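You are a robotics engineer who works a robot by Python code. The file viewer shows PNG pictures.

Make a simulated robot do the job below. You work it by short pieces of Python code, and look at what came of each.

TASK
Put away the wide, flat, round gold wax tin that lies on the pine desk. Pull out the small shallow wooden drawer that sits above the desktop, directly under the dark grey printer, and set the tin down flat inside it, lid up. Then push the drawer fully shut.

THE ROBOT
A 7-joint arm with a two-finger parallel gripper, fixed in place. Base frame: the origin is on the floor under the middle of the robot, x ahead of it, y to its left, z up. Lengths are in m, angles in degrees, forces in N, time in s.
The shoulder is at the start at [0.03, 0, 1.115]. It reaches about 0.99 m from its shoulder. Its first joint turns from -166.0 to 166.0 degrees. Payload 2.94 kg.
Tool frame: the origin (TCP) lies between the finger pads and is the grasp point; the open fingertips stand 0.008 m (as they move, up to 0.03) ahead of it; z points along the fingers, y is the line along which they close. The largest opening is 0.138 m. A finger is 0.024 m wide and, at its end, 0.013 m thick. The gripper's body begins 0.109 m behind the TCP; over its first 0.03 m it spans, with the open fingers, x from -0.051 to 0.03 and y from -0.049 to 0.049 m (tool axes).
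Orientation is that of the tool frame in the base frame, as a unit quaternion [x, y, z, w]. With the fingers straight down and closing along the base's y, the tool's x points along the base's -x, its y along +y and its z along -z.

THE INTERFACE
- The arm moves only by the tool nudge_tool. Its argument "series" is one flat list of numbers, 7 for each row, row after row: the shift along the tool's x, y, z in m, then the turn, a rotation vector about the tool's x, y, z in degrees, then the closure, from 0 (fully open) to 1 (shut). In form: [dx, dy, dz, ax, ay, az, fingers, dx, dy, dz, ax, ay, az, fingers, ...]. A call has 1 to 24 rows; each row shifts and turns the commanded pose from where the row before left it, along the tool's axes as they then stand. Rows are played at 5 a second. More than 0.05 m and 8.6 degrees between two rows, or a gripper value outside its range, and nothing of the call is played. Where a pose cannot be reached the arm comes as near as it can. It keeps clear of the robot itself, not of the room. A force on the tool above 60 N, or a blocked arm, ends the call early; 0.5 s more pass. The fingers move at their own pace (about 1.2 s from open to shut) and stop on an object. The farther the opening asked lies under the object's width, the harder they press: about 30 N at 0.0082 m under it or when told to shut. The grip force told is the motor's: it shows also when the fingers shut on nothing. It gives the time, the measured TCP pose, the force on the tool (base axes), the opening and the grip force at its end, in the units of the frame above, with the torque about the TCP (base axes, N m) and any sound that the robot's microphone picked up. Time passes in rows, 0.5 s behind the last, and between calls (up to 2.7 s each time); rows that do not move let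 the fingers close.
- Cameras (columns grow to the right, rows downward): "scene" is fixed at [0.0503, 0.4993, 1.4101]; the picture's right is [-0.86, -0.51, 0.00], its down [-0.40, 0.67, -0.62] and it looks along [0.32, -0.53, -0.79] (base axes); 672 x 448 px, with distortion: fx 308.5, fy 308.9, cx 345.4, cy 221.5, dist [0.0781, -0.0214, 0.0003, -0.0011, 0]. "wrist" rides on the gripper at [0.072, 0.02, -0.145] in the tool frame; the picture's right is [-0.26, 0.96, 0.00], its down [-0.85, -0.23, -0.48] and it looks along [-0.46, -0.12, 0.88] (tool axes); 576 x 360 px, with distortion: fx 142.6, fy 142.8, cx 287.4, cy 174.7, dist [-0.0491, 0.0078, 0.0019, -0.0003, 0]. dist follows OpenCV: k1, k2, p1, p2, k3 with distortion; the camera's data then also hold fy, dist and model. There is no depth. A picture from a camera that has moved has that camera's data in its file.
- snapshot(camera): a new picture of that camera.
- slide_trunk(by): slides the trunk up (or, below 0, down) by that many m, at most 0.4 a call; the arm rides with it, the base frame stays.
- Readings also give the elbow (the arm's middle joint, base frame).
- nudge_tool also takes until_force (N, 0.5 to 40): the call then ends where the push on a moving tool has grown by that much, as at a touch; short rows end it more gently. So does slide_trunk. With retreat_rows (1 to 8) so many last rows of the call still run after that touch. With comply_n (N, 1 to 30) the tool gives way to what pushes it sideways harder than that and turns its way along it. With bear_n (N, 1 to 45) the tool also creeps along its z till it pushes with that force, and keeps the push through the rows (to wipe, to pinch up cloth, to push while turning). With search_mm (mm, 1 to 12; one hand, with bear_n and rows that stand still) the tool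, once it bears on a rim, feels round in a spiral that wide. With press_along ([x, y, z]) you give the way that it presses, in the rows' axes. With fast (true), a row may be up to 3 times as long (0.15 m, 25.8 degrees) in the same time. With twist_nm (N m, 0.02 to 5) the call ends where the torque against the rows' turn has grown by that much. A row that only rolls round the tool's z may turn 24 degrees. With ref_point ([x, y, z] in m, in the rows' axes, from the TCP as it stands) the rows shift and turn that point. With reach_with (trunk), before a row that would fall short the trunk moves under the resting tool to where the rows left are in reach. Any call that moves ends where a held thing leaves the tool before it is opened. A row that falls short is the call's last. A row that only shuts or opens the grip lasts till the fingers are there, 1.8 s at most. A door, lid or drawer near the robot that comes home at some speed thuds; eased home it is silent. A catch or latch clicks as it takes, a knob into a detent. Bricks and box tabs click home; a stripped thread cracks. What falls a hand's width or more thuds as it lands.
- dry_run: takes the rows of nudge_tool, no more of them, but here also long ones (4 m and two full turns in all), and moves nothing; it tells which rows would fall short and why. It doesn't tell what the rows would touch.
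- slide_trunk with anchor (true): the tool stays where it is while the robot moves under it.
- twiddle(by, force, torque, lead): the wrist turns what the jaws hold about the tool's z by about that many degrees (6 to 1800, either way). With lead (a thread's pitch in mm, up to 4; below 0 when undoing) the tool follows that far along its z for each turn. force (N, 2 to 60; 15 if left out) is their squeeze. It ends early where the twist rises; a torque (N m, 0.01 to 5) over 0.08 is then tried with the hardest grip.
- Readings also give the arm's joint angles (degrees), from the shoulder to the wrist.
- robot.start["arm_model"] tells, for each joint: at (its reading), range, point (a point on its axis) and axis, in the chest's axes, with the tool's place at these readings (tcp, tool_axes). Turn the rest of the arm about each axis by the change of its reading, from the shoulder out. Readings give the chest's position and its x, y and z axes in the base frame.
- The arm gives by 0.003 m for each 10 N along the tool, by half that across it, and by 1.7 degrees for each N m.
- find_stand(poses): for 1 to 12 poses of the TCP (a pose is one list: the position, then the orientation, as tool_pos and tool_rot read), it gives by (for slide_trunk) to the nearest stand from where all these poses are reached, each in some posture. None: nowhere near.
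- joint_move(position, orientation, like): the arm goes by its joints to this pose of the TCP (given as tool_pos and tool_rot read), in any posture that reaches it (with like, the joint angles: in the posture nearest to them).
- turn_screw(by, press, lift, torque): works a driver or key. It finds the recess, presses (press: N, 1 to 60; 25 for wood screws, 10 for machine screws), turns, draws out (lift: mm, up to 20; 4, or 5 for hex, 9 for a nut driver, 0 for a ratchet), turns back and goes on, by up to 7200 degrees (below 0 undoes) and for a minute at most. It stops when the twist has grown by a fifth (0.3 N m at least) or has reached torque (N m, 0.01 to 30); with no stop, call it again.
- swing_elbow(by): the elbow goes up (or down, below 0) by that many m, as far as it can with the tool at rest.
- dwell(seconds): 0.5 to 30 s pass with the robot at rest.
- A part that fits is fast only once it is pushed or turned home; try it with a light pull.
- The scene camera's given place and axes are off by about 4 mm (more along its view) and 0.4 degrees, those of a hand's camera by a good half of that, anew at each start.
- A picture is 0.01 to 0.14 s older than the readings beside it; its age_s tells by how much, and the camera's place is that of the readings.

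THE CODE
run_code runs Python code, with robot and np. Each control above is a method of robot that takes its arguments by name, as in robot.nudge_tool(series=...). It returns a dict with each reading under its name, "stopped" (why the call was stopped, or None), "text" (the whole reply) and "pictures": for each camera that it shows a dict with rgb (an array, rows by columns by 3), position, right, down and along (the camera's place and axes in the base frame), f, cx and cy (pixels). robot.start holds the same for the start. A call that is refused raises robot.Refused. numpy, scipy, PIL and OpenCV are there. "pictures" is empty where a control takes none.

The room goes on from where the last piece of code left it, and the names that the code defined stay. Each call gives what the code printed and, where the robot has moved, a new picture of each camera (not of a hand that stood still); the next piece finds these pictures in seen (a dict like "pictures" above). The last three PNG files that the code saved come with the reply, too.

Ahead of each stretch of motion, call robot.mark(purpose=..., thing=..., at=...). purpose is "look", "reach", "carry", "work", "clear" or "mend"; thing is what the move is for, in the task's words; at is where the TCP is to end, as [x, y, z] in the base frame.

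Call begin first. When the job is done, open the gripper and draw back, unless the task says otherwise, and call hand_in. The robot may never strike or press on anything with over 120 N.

Request:
begin()

```text
The code runs in /workdir/runs/start0.
time_s: 0.0
tool_pos: [0.238, 0.3137, 0.8999]
tool_rot: [0.0, 1.0, 0.0, 0.0]
ft_force: [0.2, 0.6, 0.0]
torque: [0.02, 0.02, 0.0]
finger_gap: 0.1383
grasp_force: 0.0
joint angles: [-47.4, 19.7, 10.3, 126.6, -6.1, 34.1, 62.1]
elbow: [0.1276, 0.1177, 1.4431]
trunk travel left (down, up): [-0.336, 0.118]
chest position: [0.0004, 0.0002, 1.1148]
chest axes: [[1.0, -0.0004, 0.0], [0.0004, 1.0, 0.0], [0.0, 0.0, 1.0]]
at 0 s; pictures: scene, wrist
```

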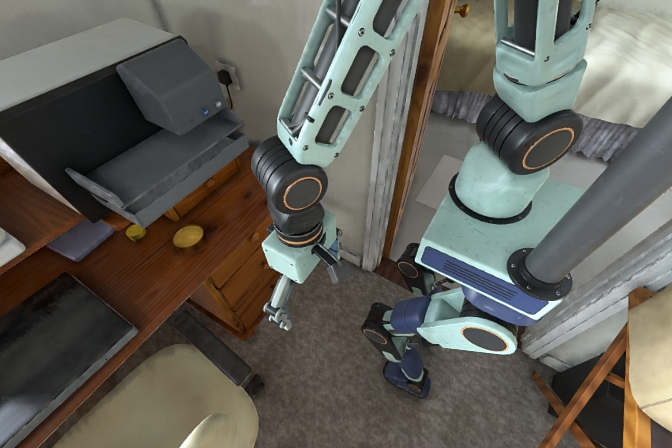

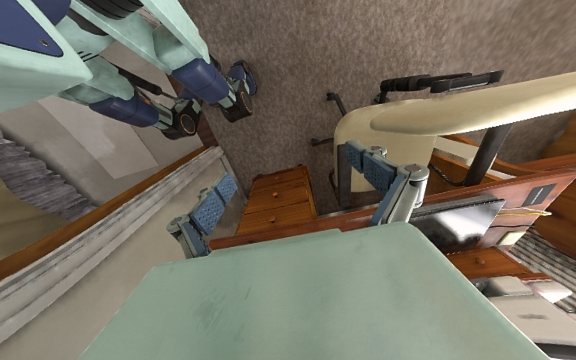

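```python
import cv2
from PIL import Image
s=robot.start
print({k:(v if k not in('pictures',) else None) for k,v in s.items()})
for n,p in s['pictures'].items():
    print(n,{k:v for k,v in p.items() if k!='rgb'})
im=s['pictures']['scene']['rgb']
Image.fromarray(im[90:330,60:300]).resize((1200,1200),Image.LANCZOS).save('a.png')
Image.fromarray(im).resize((1680,1120),Image.LANCZOS).save('b.png')
im=s['pictures']['wrist']['rgb']
Image.fromarray(im).resize((1728,1080),Image.LANCZOS).save('c.png')
```

```text
{'stopped': None, 'text': 'time_s: 0.0\ntool_pos: [0.238, 0.3137, 0.8999]\ntool_rot: [0.0, 1.0, 0.0, 0.0]\nft_force: [0.2, 0.6, 0.0]\ntorque: [0.02, 0.02, 0.0]\nfinger_gap: 0.1383\ngrasp_force: 0.0\njoint angles: [-47.4, 19.7, 10.3, 126.6, -6.1, 34.1, 62.1]\nelbow: [0.1276, 0.1177, 1.4431]\ntrunk travel left (down, up): [-0.336, 0.118]\nchest position: [0.0004, 0.0002, 1.1148]\nchest axes: [[1.0, -0.0004, 0.0], [0.0004, 1.0, 0.0], [0.0, 0.0, 1.0]]', 'time_s': 0.0, 'tool_pos': [0.238, 0.3137, 0.8999], 'tool_rot': [0.0, 1.0, 0.0, 0.0], 'ft_force': [0.2, 0.6, 0.0], 'torque': [0.02, 0.02, 0.0], 'finger_gap': 0.1383, 'grasp_force': 0.0, 'joint angles': [-47.4, 19.7, 10.3, 126.6, -6.1, 34.1, 62.1], 'elbow': [0.1276, 0.1177, 1.4431], 'trunk travel left (down, up)': [-0.336, 0.118], 'chest position': [0.0004, 0.0002, 1.1148], 'chest axes': [[1.0, -0.0004, 0.0], [0.0004, 1.0, 0.0], [0.0, 0.0, 1.0]], 'pictures': None, 'arm_model': {'at': [-47.38, 19.74, 10.26, 126.56, -6.13, 34.14, 62.14], 'range': [[-164.0, 164.0], [-84.0, 118.0], [-147.0, 147.0], [2.0, 147.0], [-164.0, 164.0], [-115.0, 115.0], [-172.0, 172.0]], 'point': [[0.03, 0.0, -0.14], [0.03, 0.0, 0.0], [0.0547, 0.0268, 0.1017], [0.1293, 0.1169, 0.3275], [0.175, 0.1957, 0.2539], [0.2375, 0.3138, 0.0569], [0.2375, 0.3138,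 -0.0131]], 'axis': [[0.0, 0.0, -1.0], [-0.7359, 0.6771, 0.0], [0.2286, 0.2485, 0.9413], [-0.8376, 0.5429, 0.0601], [0.2623, 0.4963, -0.8276], [-0.884, 0.4675, 0.0002], [-0.0001, 0.0002, -1.0]], 'slides': [False, False, False, False, False, False, False], 'tcp': [0.2374, 0.3138, -0.2151], 'tool_axes': [[-1.0, 0.0003, 0.0001], [0.0003, 1.0, 0.0002], [-0.0001, 0.0002, -1.0]]}}
scene {'position': array([0.0503, 0.4993, 1.4101]), 'right': array([-0.8587, -0.5125,  0.    ]), 'down': array([-0.4025,  0.6745, -0.6189]), 'along': array([ 0.3172, -0.5315, -0.7855]), 'f': 308.5, 'cx': 345.4, 'cy': 221.5, 'fy': 308.9, 'dist': array([ 0.0781, -0.0214,  0.0003, -0.0011,  0.    ]), 'model': 'radial', 'age_s': 0.038}
wrist {'position': array([0.1654, 0.3328, 1.0452]), 'right': array([ 2.630e-01,  9.648e-01, -3.000e-04]), 'down': array([ 0.8482, -0.2311,  0.4767]), 'along': array([ 0.4598, -0.1256, -0.8791]), 'f': 142.6, 'cx': 287.4, 'cy': 174.7, 'fy': 142.8, 'dist': array([-0.0491,  0.0078,  0.0019, -0.0003,  0.    ]), 'model': 'radial', 'age_s': 0.022}
at 0 s; pictures: a.png, b.png, c.png
```

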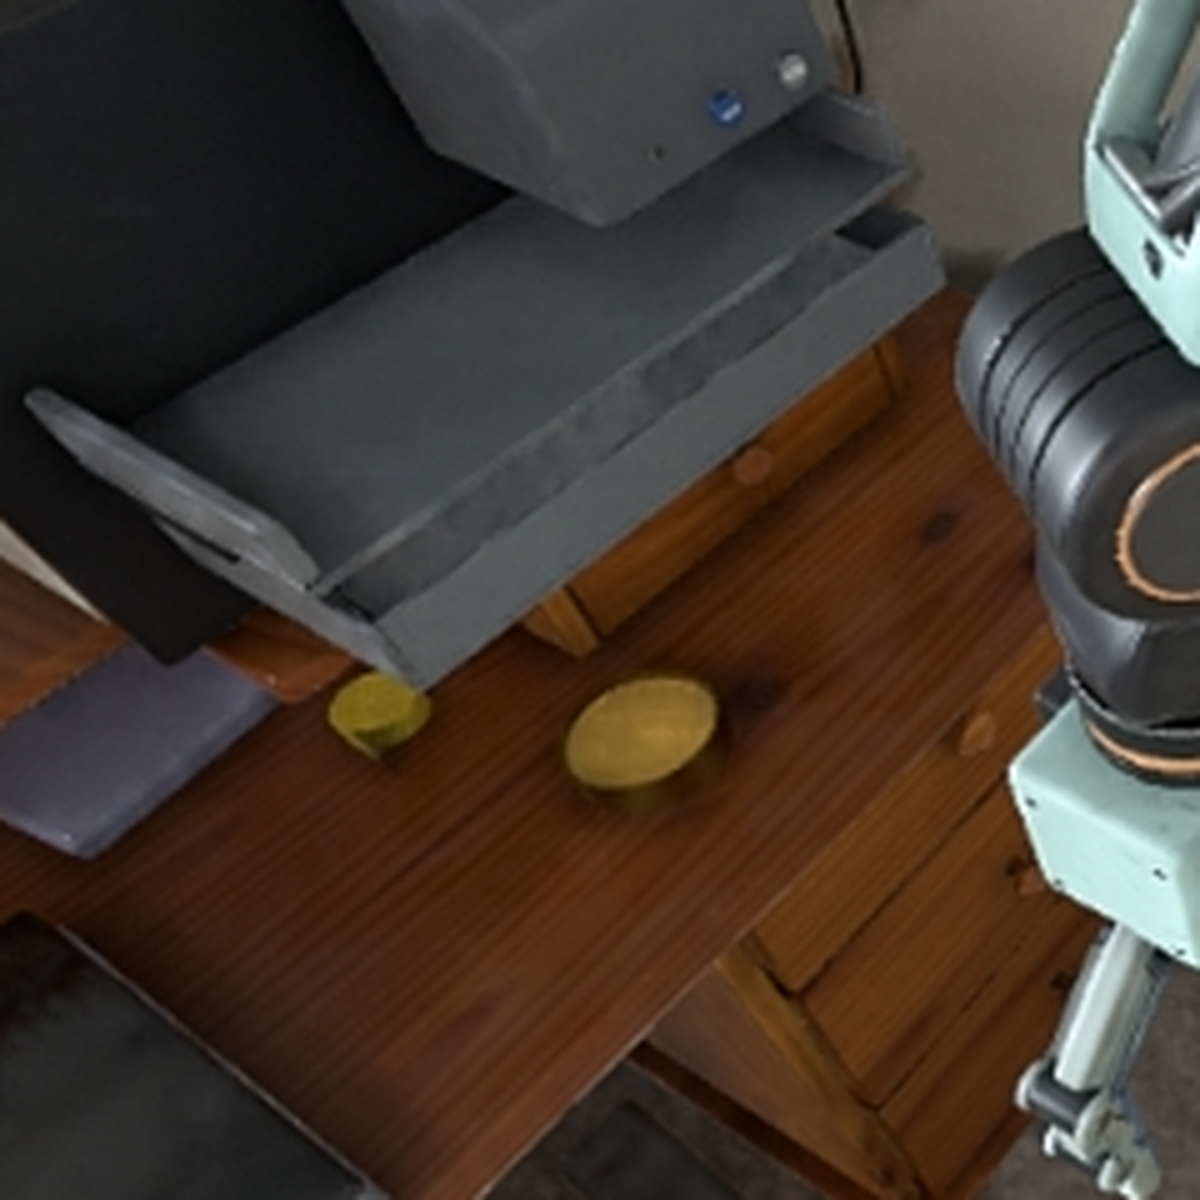

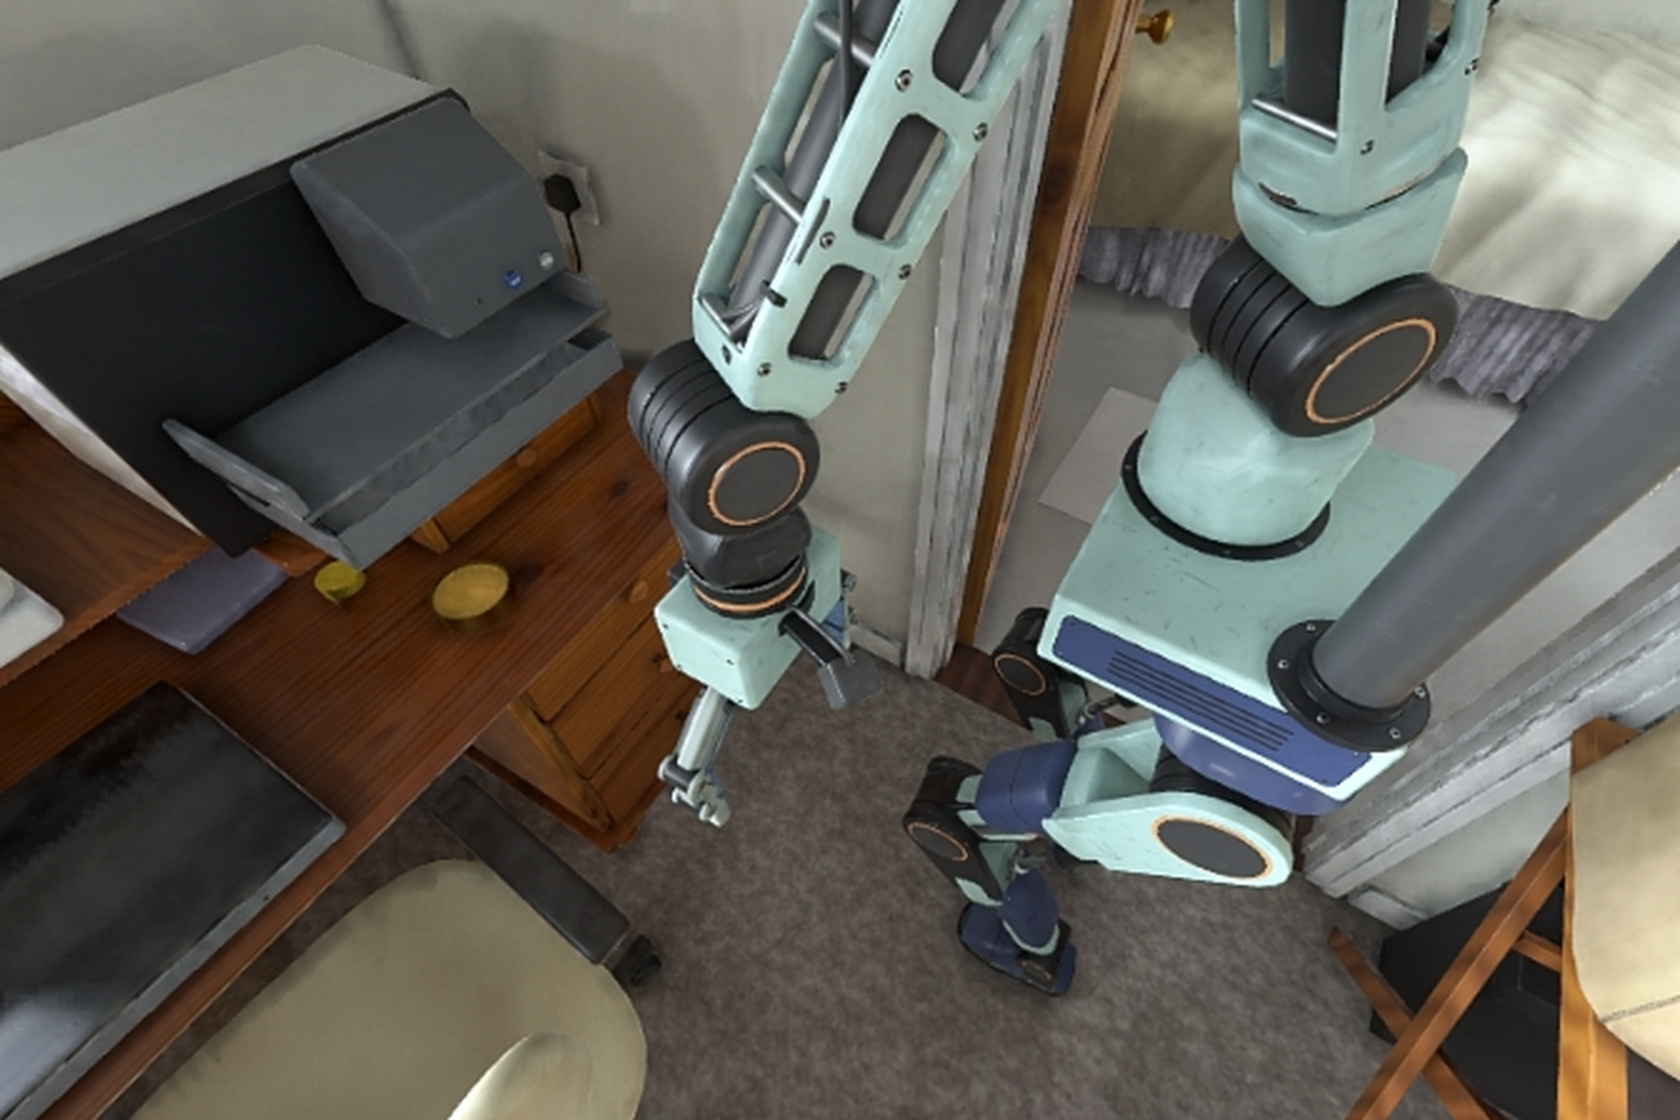

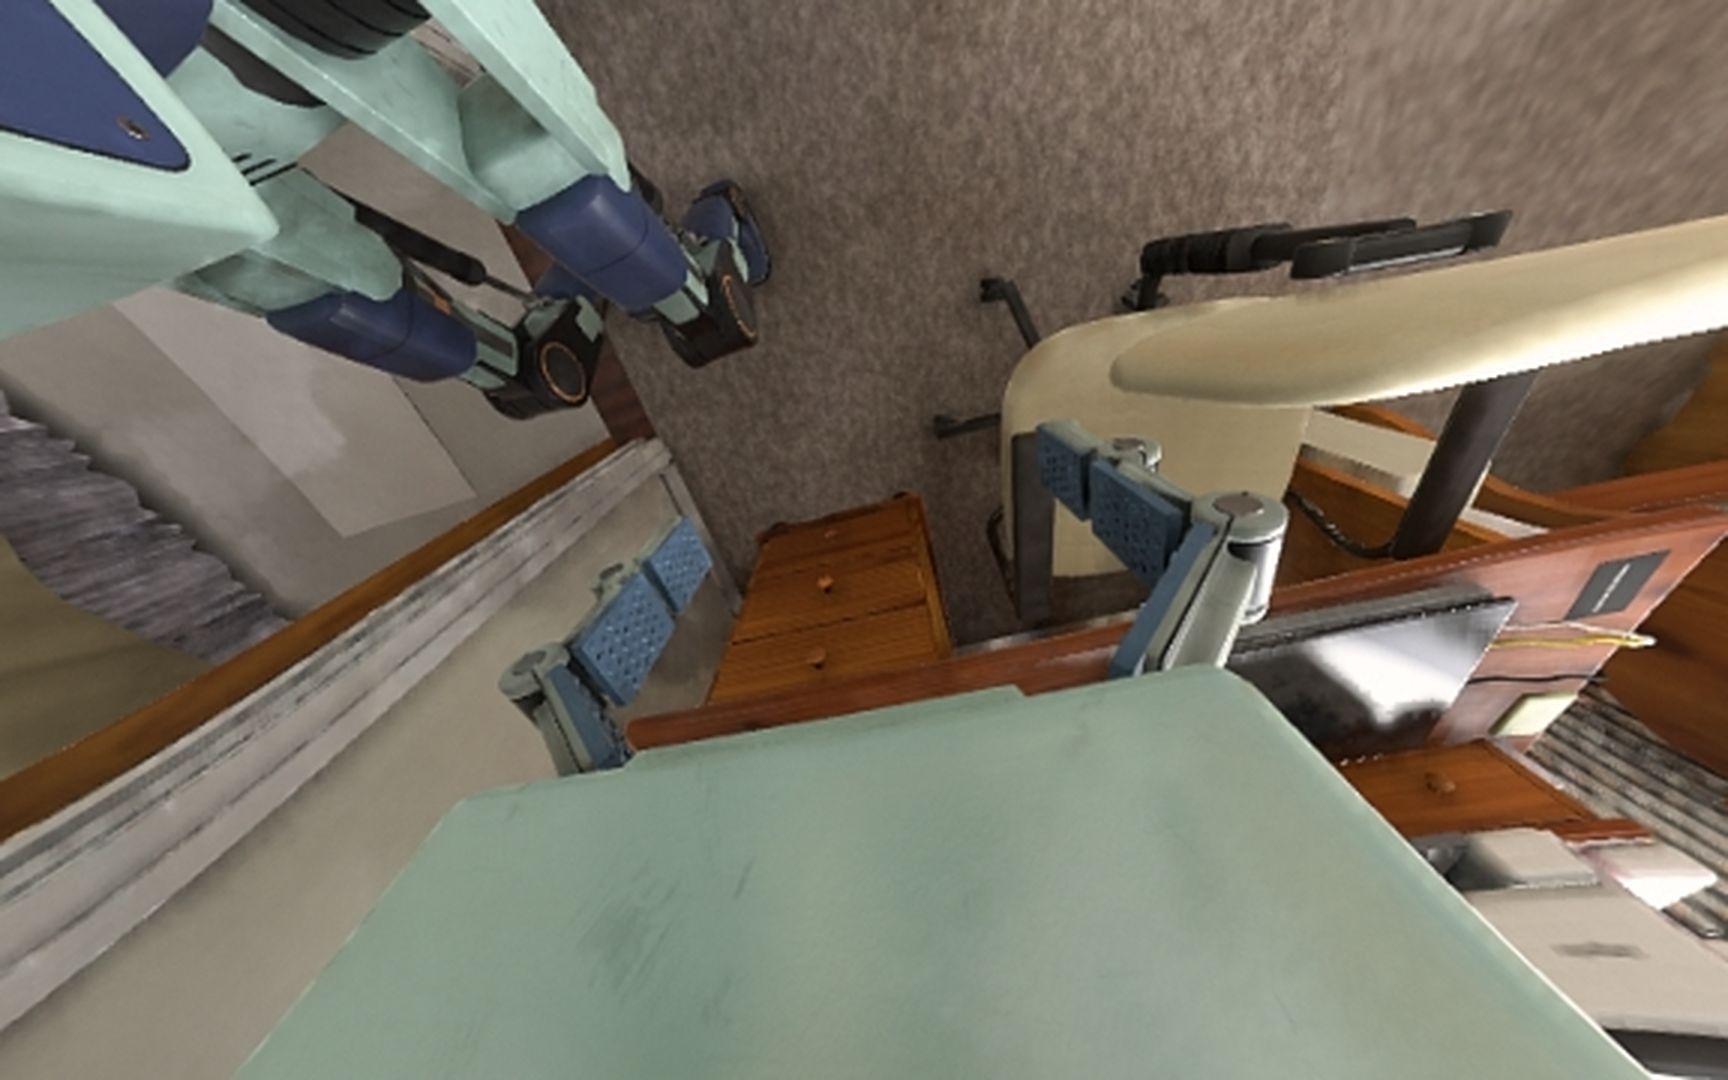

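```python
from scipy.spatial.transform import Rotation as R, Slerp
np.set_printoptions(precision=4,suppress=True)
def K(p): return np.array([[p['f'],0,p['cx']],[0,p.get('fy',p['f']),p['cy']],[0,0,1.]])
def ray(p,u,v):
    x=cv2.undistortPointsIter(np.array([[[u,v]]],float),K(p),np.array(p['dist'],float),None,None,(3,100,1e-9))[0,0]
    d=x[0]*np.array(p['right'])+x[1]*np.array(p['down'])+np.array(p['along'])
    return np.array(p['position']),d/np.linalg.norm(d)
def onplane(p,u,v,val,ax=2):
    o,d=ray(p,u,v); return o+d*(val-o[ax])/d[ax]
def proj(p,X):
    X=np.atleast_2d(X)-np.array(p['position'])
    M=np.array([p['right'],p['down'],p['along']])
    c=X@M.T
    return cv2.projectPoints(c,np.zeros(3),np.zeros(3),K(p),np.array(p['dist'],float))[0][:,0]
def tri(*obs):
    A=np.zeros((3,3));b=np.zeros(3);rs=[]
    for p,u,v in obs:
        o,d=ray(p,u,v);P=np.eye(3)-np.outer(d,d);A+=P;b+=P@o;rs.append((o,P))
    X=np.linalg.solve(A,b)
    return X,[round(float(np.linalg.norm(P@(X-o))),4) for o,P in rs]
def crop(p,x0,y0,x1,y1,sc,name,pts=None,gamma=1.0,grid=10):
    im=p['rgb'][y0:y1,x0:x1]
    im=(255*(im/255.)**gamma).astype(np.uint8)
    im=np.array(Image.fromarray(im).resize(((x1-x0)*sc,(y1-y0)*sc),Image.BICUBIC))
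    f=lambda u,v:(int(round((u-x0+.5)*sc)),int(round((v-y0+.5)*sc)))
    for u in range((x0//grid+1)*grid,x1,grid):
        a=f(u,y0);cv2.line(im,(a[0],0),(a[0],8),(255,255,255),1);cv2.putText(im,str(u),(a[0]-14,22),0,.42,(0,255,255),1)
    for v in range((y0//grid+1)*grid,y1,grid):
        a=f(x0,v);cv2.line(im,(0,a[1]),(8,a[1]),(255,255,255),1);cv2.putText(im,str(v),(10,a[1]+4),0,.42,(0,255,255),1)
    for u in range((x0//grid+1)*grid,x1,grid):
        for v in range((y0//grid+1)*grid,y1,grid):
            cv2.circle(im,f(u,v),1,(0,255,255),-1)
    if pts is not None:
        for u,v in pts:
            if abs(u)<3000 and abs(v)<3000: cv2.circle(im,f(u,v),2,(255,0,255),-1)
    Image.fromarray(im).save(name)
S0=s['pictures']['scene'];W0=s['pictures']['wrist']
crop(S0,100,130,290,350,6,'a.png',gamma=.7)
crop(W0,190,150,350,260,8,'b.png',gamma=.8)
crop(W0,390,160,576,300,7,'c.png',gamma=.8)
# desk front top edge
for z in (.72,.75,.78):
    print(z,[onplane(S0,u,v,z) for u,v in[(60+500/5,90+1200/5),(60+750/5,90+920/5),(60+1050/5,90+620/5),(100/2.5,1115/2.5)]])
    print('  w',[onplane(W0,u/3,v/3,z) for u,v in[(635,722),(950,660),(1300,598),(1700,503)]])
```

```text
0.72 [array([0.5213, 0.4965, 0.72  ]), array([0.5319, 0.3458, 0.72  ]), array([0.5301, 0.1203, 0.72  ]), array([0.5298, 0.7289, 0.72  ])]
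  w [array([ 0.5215, -0.0437,  0.72  ]), array([0.5162, 0.3328, 0.72  ]), array([0.5314, 0.6889, 0.72  ]), array([0.5086, 1.0173, 0.72  ])]
0.75 [array([0.5008, 0.4966, 0.75  ]), array([0.511 , 0.3525, 0.75  ]), array([0.5092, 0.1367, 0.75  ]), array([0.5089, 0.7189, 0.75  ])]
  w [array([ 0.4886, -0.009 ,  0.75  ]), array([0.4839, 0.3328, 0.75  ]), array([0.4977, 0.6561, 0.75  ]), array([0.4769, 0.9542, 0.75  ])]
0.78 [array([0.4803, 0.4967, 0.78  ]), array([0.4901, 0.3592, 0.78  ]), array([0.4883, 0.1532, 0.78  ]), array([0.4881, 0.709 , 0.78  ])]
  w [array([0.4558, 0.0257, 0.78  ]), array([0.4515, 0.3328, 0.78  ]), array([0.4639, 0.6232, 0.78  ]), array([0.4453, 0.891 , 0.78  ])]
at 0 s; pictures: a.png, b.png, c.png
```

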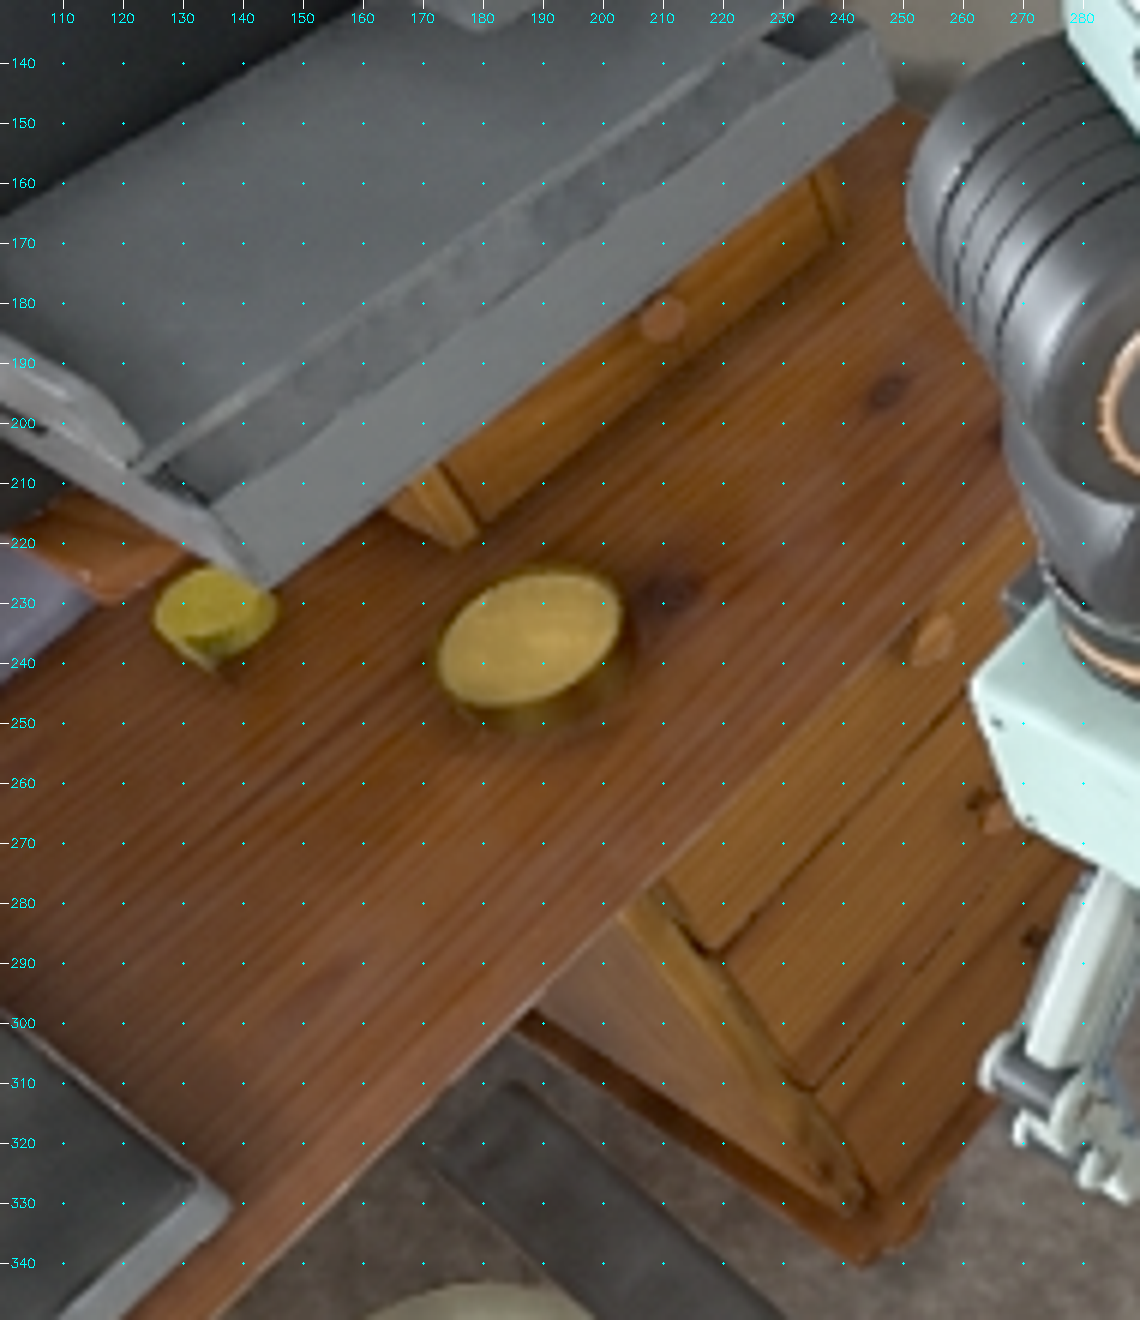

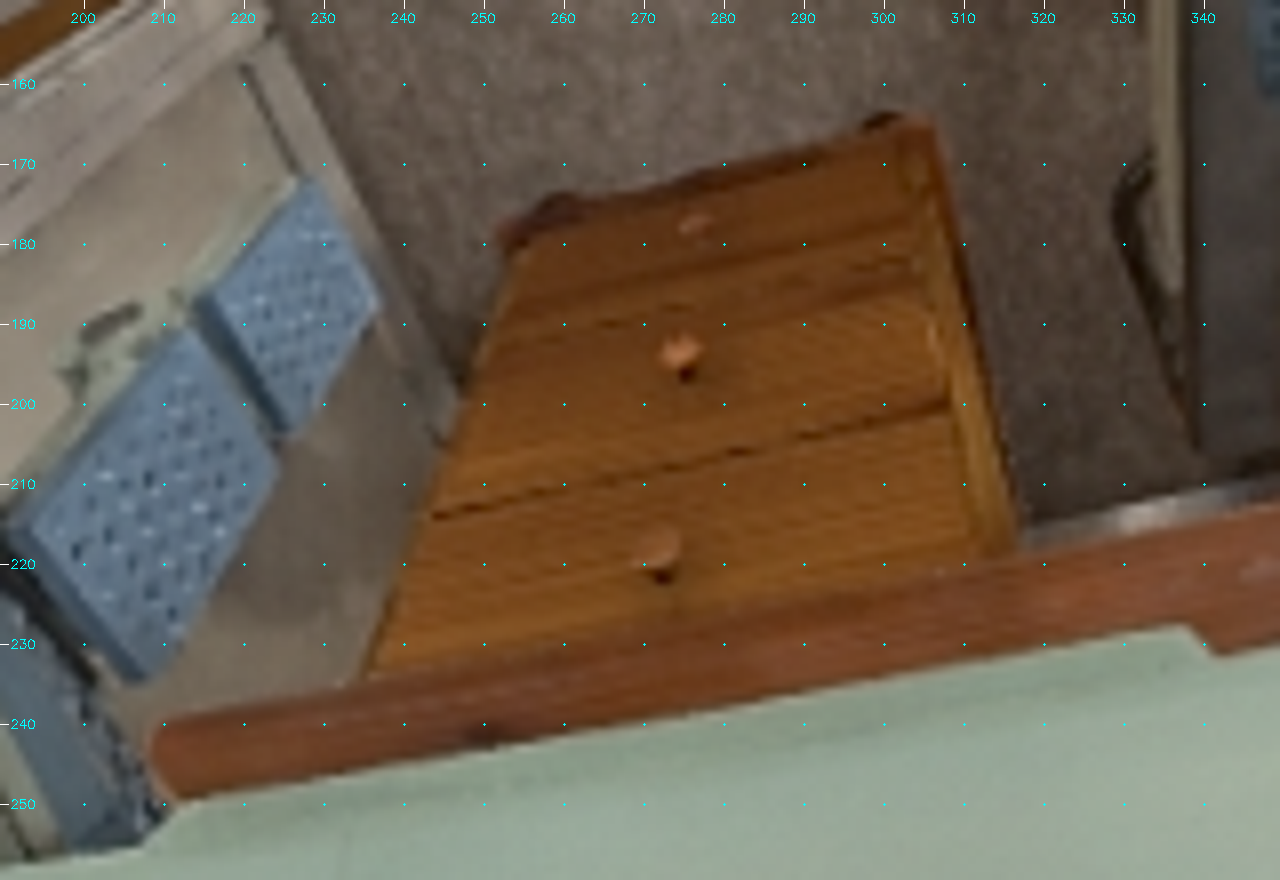

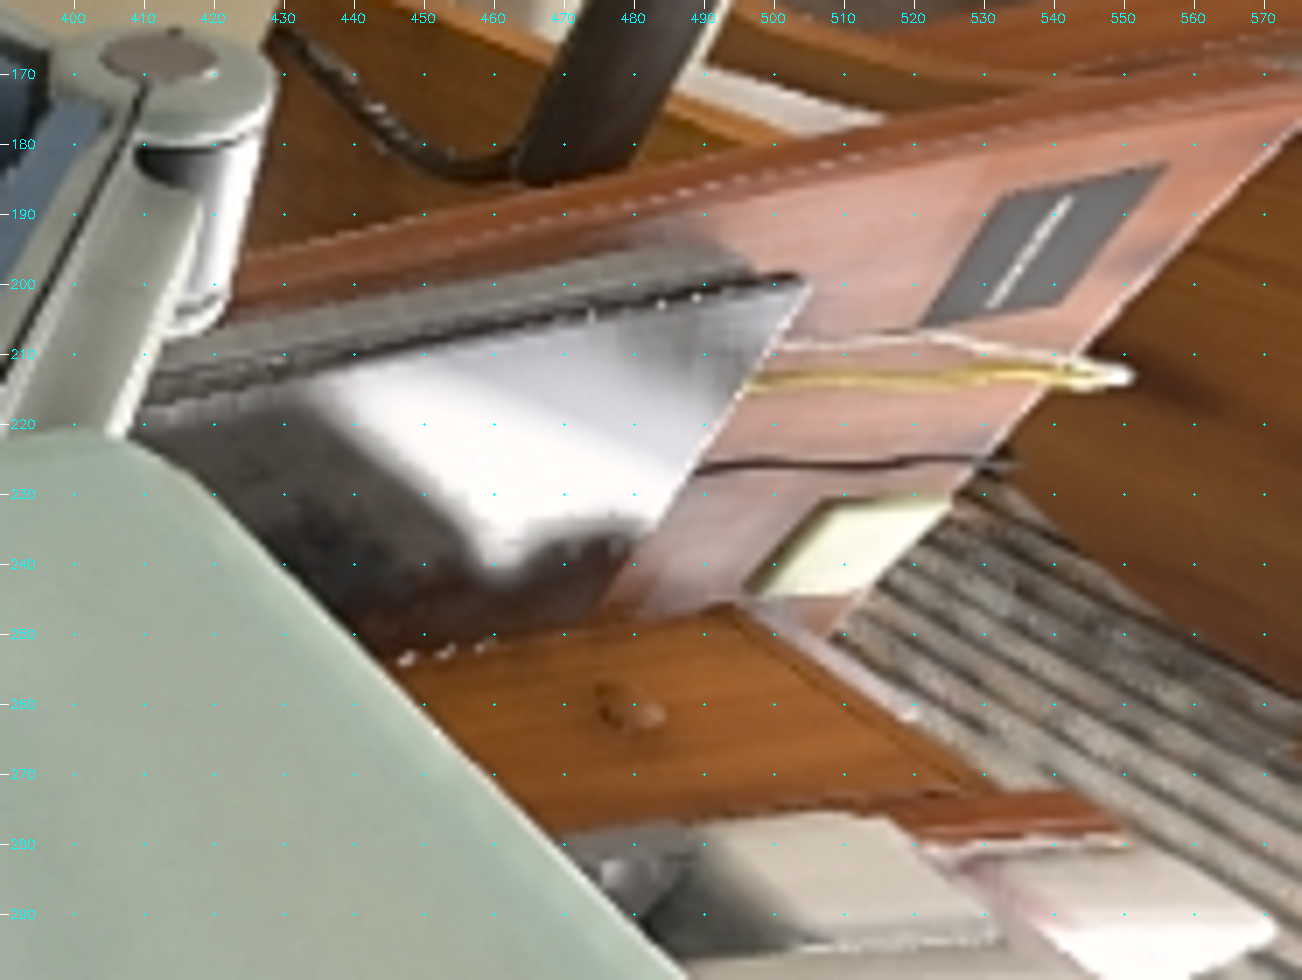

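```python
print('knob top ped',tri((S0,254.5,236),(W0,271.5,218)))
print('knob2',tri((S0,266,265.5),(W0,274.5,193.5)))
print('gap',tri((S0,218,288.5),(W0,308,200)))
print('plinth',tri((S0,243,341),(W0,306.5,165)))
for z in (.70,.72,.74,.76,.78):
    print(z,'edge',[onplane(S0,u,v,z)[0].round(4) for u,v in[(137,348),(185,299),(207,277),(268,216)]],[onplane(W0,u,v,z)[0].round(4) for u,v in[(480,189),(520,181),(460,193)]])
    print('   cab left',onplane(S0,176,221.5,z),'right',onplane(S0,241,168,z))
    t=np.array([onplane(S0,u,v,z+.025) for u,v in[(172.5,239),(203.3,232),(191,224.7),(184,247.5)]]);print('   tin',t.mean(0),np.linalg.norm(t[0]-t[1]),np.linalg.norm(t[2]-t[3]))
    x=onplane(S0,176,221.5,z)[0]
    print('   knob',onplane(S0,210,182.5,x-.025,0), 'dr left',onplane(S0,180,217,x,0),'dr right',onplane(S0,238,169,x,0))
```

```text
knob top ped (array([0.6348, 0.1262, 0.5443]), [0.0007, 0.0007])
knob2 (array([0.6438, 0.1209, 0.331 ]), [0.0011, 0.0011])
gap (array([0.6626, 0.3108, 0.4384]), [0.0022, 0.0022])
plinth (array([0.6423, 0.3543, 0.0503]), [0.0004, 0.0004])
0.7 edge [np.float64(0.5444), np.float64(0.5462), np.float64(0.5459), np.float64(0.5441)] [np.float64(0.5518), np.float64(0.551), np.float64(0.5511)]
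   cab left [0.754  0.2676 0.7   ] right [0.754  0.0022 0.7   ]
   tin [0.6645 0.2931 0.725 ] 0.07610387100099184 0.0749715675882412
   knob [0.729  0.137  0.7586] dr left [0.754  0.2517 0.7037] dr right [0.754  0.0146 0.7051]
0.72 edge [np.float64(0.5305), np.float64(0.5322), np.float64(0.532), np.float64(0.5302)] [np.float64(0.5294), np.float64(0.5287), np.float64(0.5287)]
   cab left [0.7342 0.2741 0.72  ] right [0.7342 0.0162 0.72  ]
   tin [0.6466 0.2991 0.745 ] 0.07388218450264153 0.07278293621798168
   knob [0.7092 0.1475 0.7776] dr left [0.7342 0.2587 0.7236] dr right [0.7342 0.0282 0.7249]
0.74 edge [np.float64(0.5166), np.float64(0.5182), np.float64(0.518), np.float64(0.5163)] [np.float64(0.507), np.float64(0.5063), np.float64(0.5064)]
   cab left [0.7144 0.2806 0.74  ] right [0.7144 0.0302 0.74  ]
   tin [0.6287 0.3052 0.765 ] 0.07166049800429118 0.0705943048477221
   knob [0.6894 0.1581 0.7966] dr left [0.7144 0.2656 0.7435] dr right [0.7144 0.0419 0.7448]
0.76 edge [np.float64(0.5027), np.float64(0.5043), np.float64(0.5041), np.float64(0.5024)] [np.float64(0.4846), np.float64(0.484), np.float64(0.484)]
   cab left [0.6945 0.2871 0.76  ] right [0.6946 0.0442 0.76  ]
   tin [0.6108 0.3112 0.785 ] 0.0694388115059407 0.06840567347746257
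   knob [0.6695 0.1687 0.8157] dr left [0.6945 0.2726 0.7634] dr right [0.6945 0.0555 0.7646]
0.78 edge [np.float64(0.4888), np.float64(0.4903), np.float64(0.4901), np.float64(0.4884)] [np.float64(0.4622), np.float64(0.4616), np.float64(0.4617)]
   cab left [0.6747 0.2937 0.78  ] right [0.6748 0.0582 0.78  ]
   tin [0.5928 0.3172 0.805 ] 0.06721712500759035 0.06621704210720304
   knob [0.6497 0.1793 0.8347] dr left [0.6747 0.2796 0.7833] dr right [0.6747 0.0692 0.7845]
at 0 s; pictures: none, as the robot has not moved
```

```python
last=s
def pose(r=None):
    r=r or last
    return np.array(r['tool_pos']),R.from_quat(r['tool_rot'])
def ori(pitch,yaw=0,roll=0):
    # pitch: degrees below horizontal, camera on robot's side / below
    return R.from_euler('z',yaw,degrees=True)*R.from_euler('y',-(90-pitch),degrees=True)*R.from_quat([0,1,0,0])*R.from_euler('z',roll,degrees=True)
def rows_from(poses,p0,r0):
    out=[]
    for p,r,g in poses:
        out+=list(r0.inv().apply(p-p0))+list(np.degrees((r0.inv()*r).as_rotvec()))+[float(np.clip(g,0,1))]
        p0,r0=p,r
    return [float(x) for x in out]
def path(wps,g0,vmax=.03,wmax=6.,start=None,n=None,smooth=True):
    p0,r0=start or pose()
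    P=np.array([p0]+[np.array(w[0],float) for w in wps]);Rs=R.concatenate([r0]+[w[1] for w in wps]);G=np.array([g0]+[w[2] for w in wps])
    seg=[max(np.linalg.norm(P[i+1]-P[i])/vmax,np.degrees((Rs[i].inv()*Rs[i+1]).magnitude())/wmax,1e-3) for i in range(len(wps))]
    T=np.r_[0,np.cumsum(seg)];sl=Slerp(T,Rs)
    n=n or int(min(24,max(2,np.ceil(T[-1]*1.25)+1)))
    k=np.arange(n)+.5; w=np.minimum(1,np.minimum(k,n-k)/max(1,min(2.5,n/3))); t=np.cumsum(w)/w.sum()*T[-1]
    poses=[]
    for ti in t:
        ti=min(ti,T[-1]); h=min(1.0,ti,T[-1]-ti) if smooth else 0
        tt=np.linspace(ti-h,ti+h,9)
        p=np.array([np.interp(tt,T,P[:,a]).mean() for a in range(3)])
        poses.append((p,sl(ti),np.interp(ti,T,G)))
    return rows_from(poses,p0,r0)
def go(series,**kw):
    global last
    last=robot.nudge_tool(series=series,**kw);print(last['text']);return last
for z in (.83,.85,.87,.89):
    print(z,'tray low edge',onplane(S0,144,228,z),onplane(S0,248.5,146,z),'shelf corner',onplane(S0,118,230,z))
ser=path([((0.53,0.17,0.84),ori(35),.45)],0)
print(len(ser)//7)
print(robot.dry_run(series=ser)['text'])
p0,r0=pose()
print(robot.dry_run(series=rows_from([(np.array([.53,.17,.84]),ori(35),.45),(np.array([.715,.145,.775]),ori(28),.45),(np.array([.53,.145,.775]),ori(28),.45),(np.array([.65,.3,.73]),ori(65),.45)],p0,r0))['text'])
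```

```text
0.83 tray low edge [0.6705 0.359  0.83  ] [0.6712 0.0109 0.83  ] shelf corner [0.7139 0.3914 0.83  ]
0.85 tray low edge [0.6491 0.3639 0.85  ] [0.6498 0.0278 0.85  ] shelf corner [0.691  0.3951 0.85  ]
0.87 tray low edge [0.6277 0.3687 0.87  ] [0.6284 0.0446 0.87  ] shelf corner [0.6681 0.3988 0.87  ]
0.89 tray low edge [0.6064 0.3735 0.89  ] [0.607  0.0614 0.89  ] shelf corner [0.6453 0.4025 0.89  ]
15
every row is in reach
every row is in reach
at 0 s; pictures: scene, wrist
```

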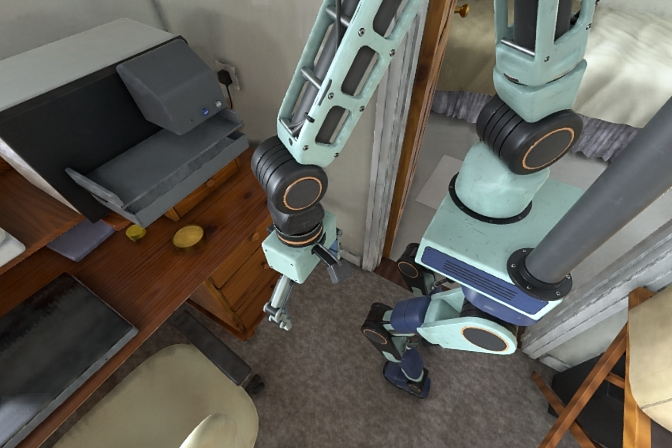

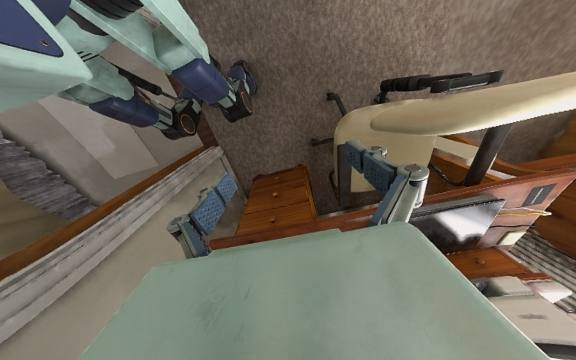

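```python
robot.mark(purpose='reach',thing='knob of the small shallow drawer',at=[0.715,0.145,0.775])
go(path([((0.56,0.155,0.805),ori(32),.5)],0))
```

```text
time_s: 3.8
tool_pos: [0.5597, 0.1545, 0.8055]
tool_rot: [0.0, 0.876, 0.001, 0.483]
ft_force: [-0.3, -0.2, 0.4]
torque: [0.0, -0.02, 0.0]
finger_gap: 0.0693
grasp_force: 0.0
joint angles: [-85.9, 89.6, -60.2, 127.5, -3.8, -40.8, 90.5]
elbow: [0.0843, 0.3573, 1.0974]
joints allow a turn about the tool's z of: [260.0, -70.0]
trunk travel left (down, up): [-0.336, 0.118]
chest position: [0.0012, -0.0006, 1.1147]
chest axes: [[1.0, 0.0, 0.0], [0.0, 1.0, 0.0], [0.0, 0.0, 1.0]]
at 4 s; pictures: scene, wrist
```

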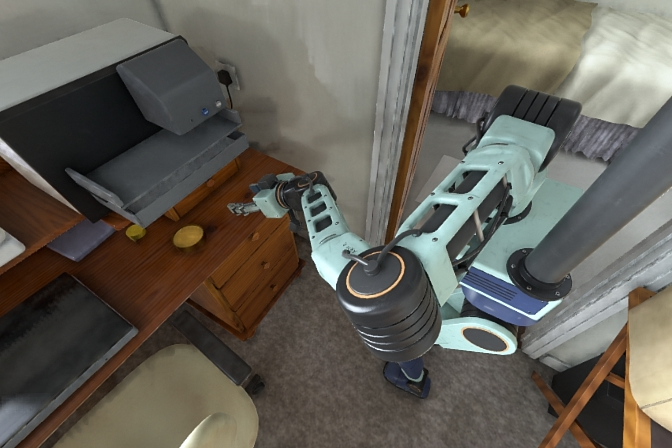

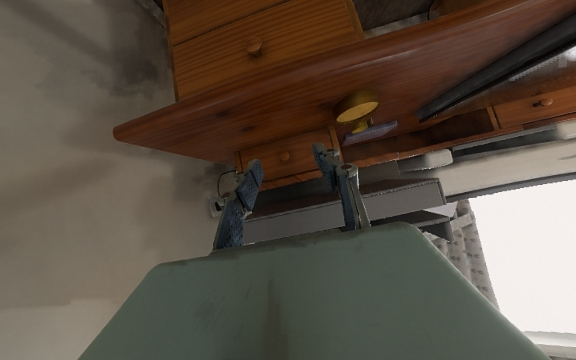

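```python
S1=seen['scene'];W1=seen['wrist']
crop(W1,220,80,400,230,8,'a.png',gamma=.6)
crop(W1,330,130,480,250,8,'b.png',gamma=.6)
crop(S1,155,135,315,260,9,'c.png',gamma=.7)
```

```text
at 4 s; pictures: a.png, b.png, c.png
```

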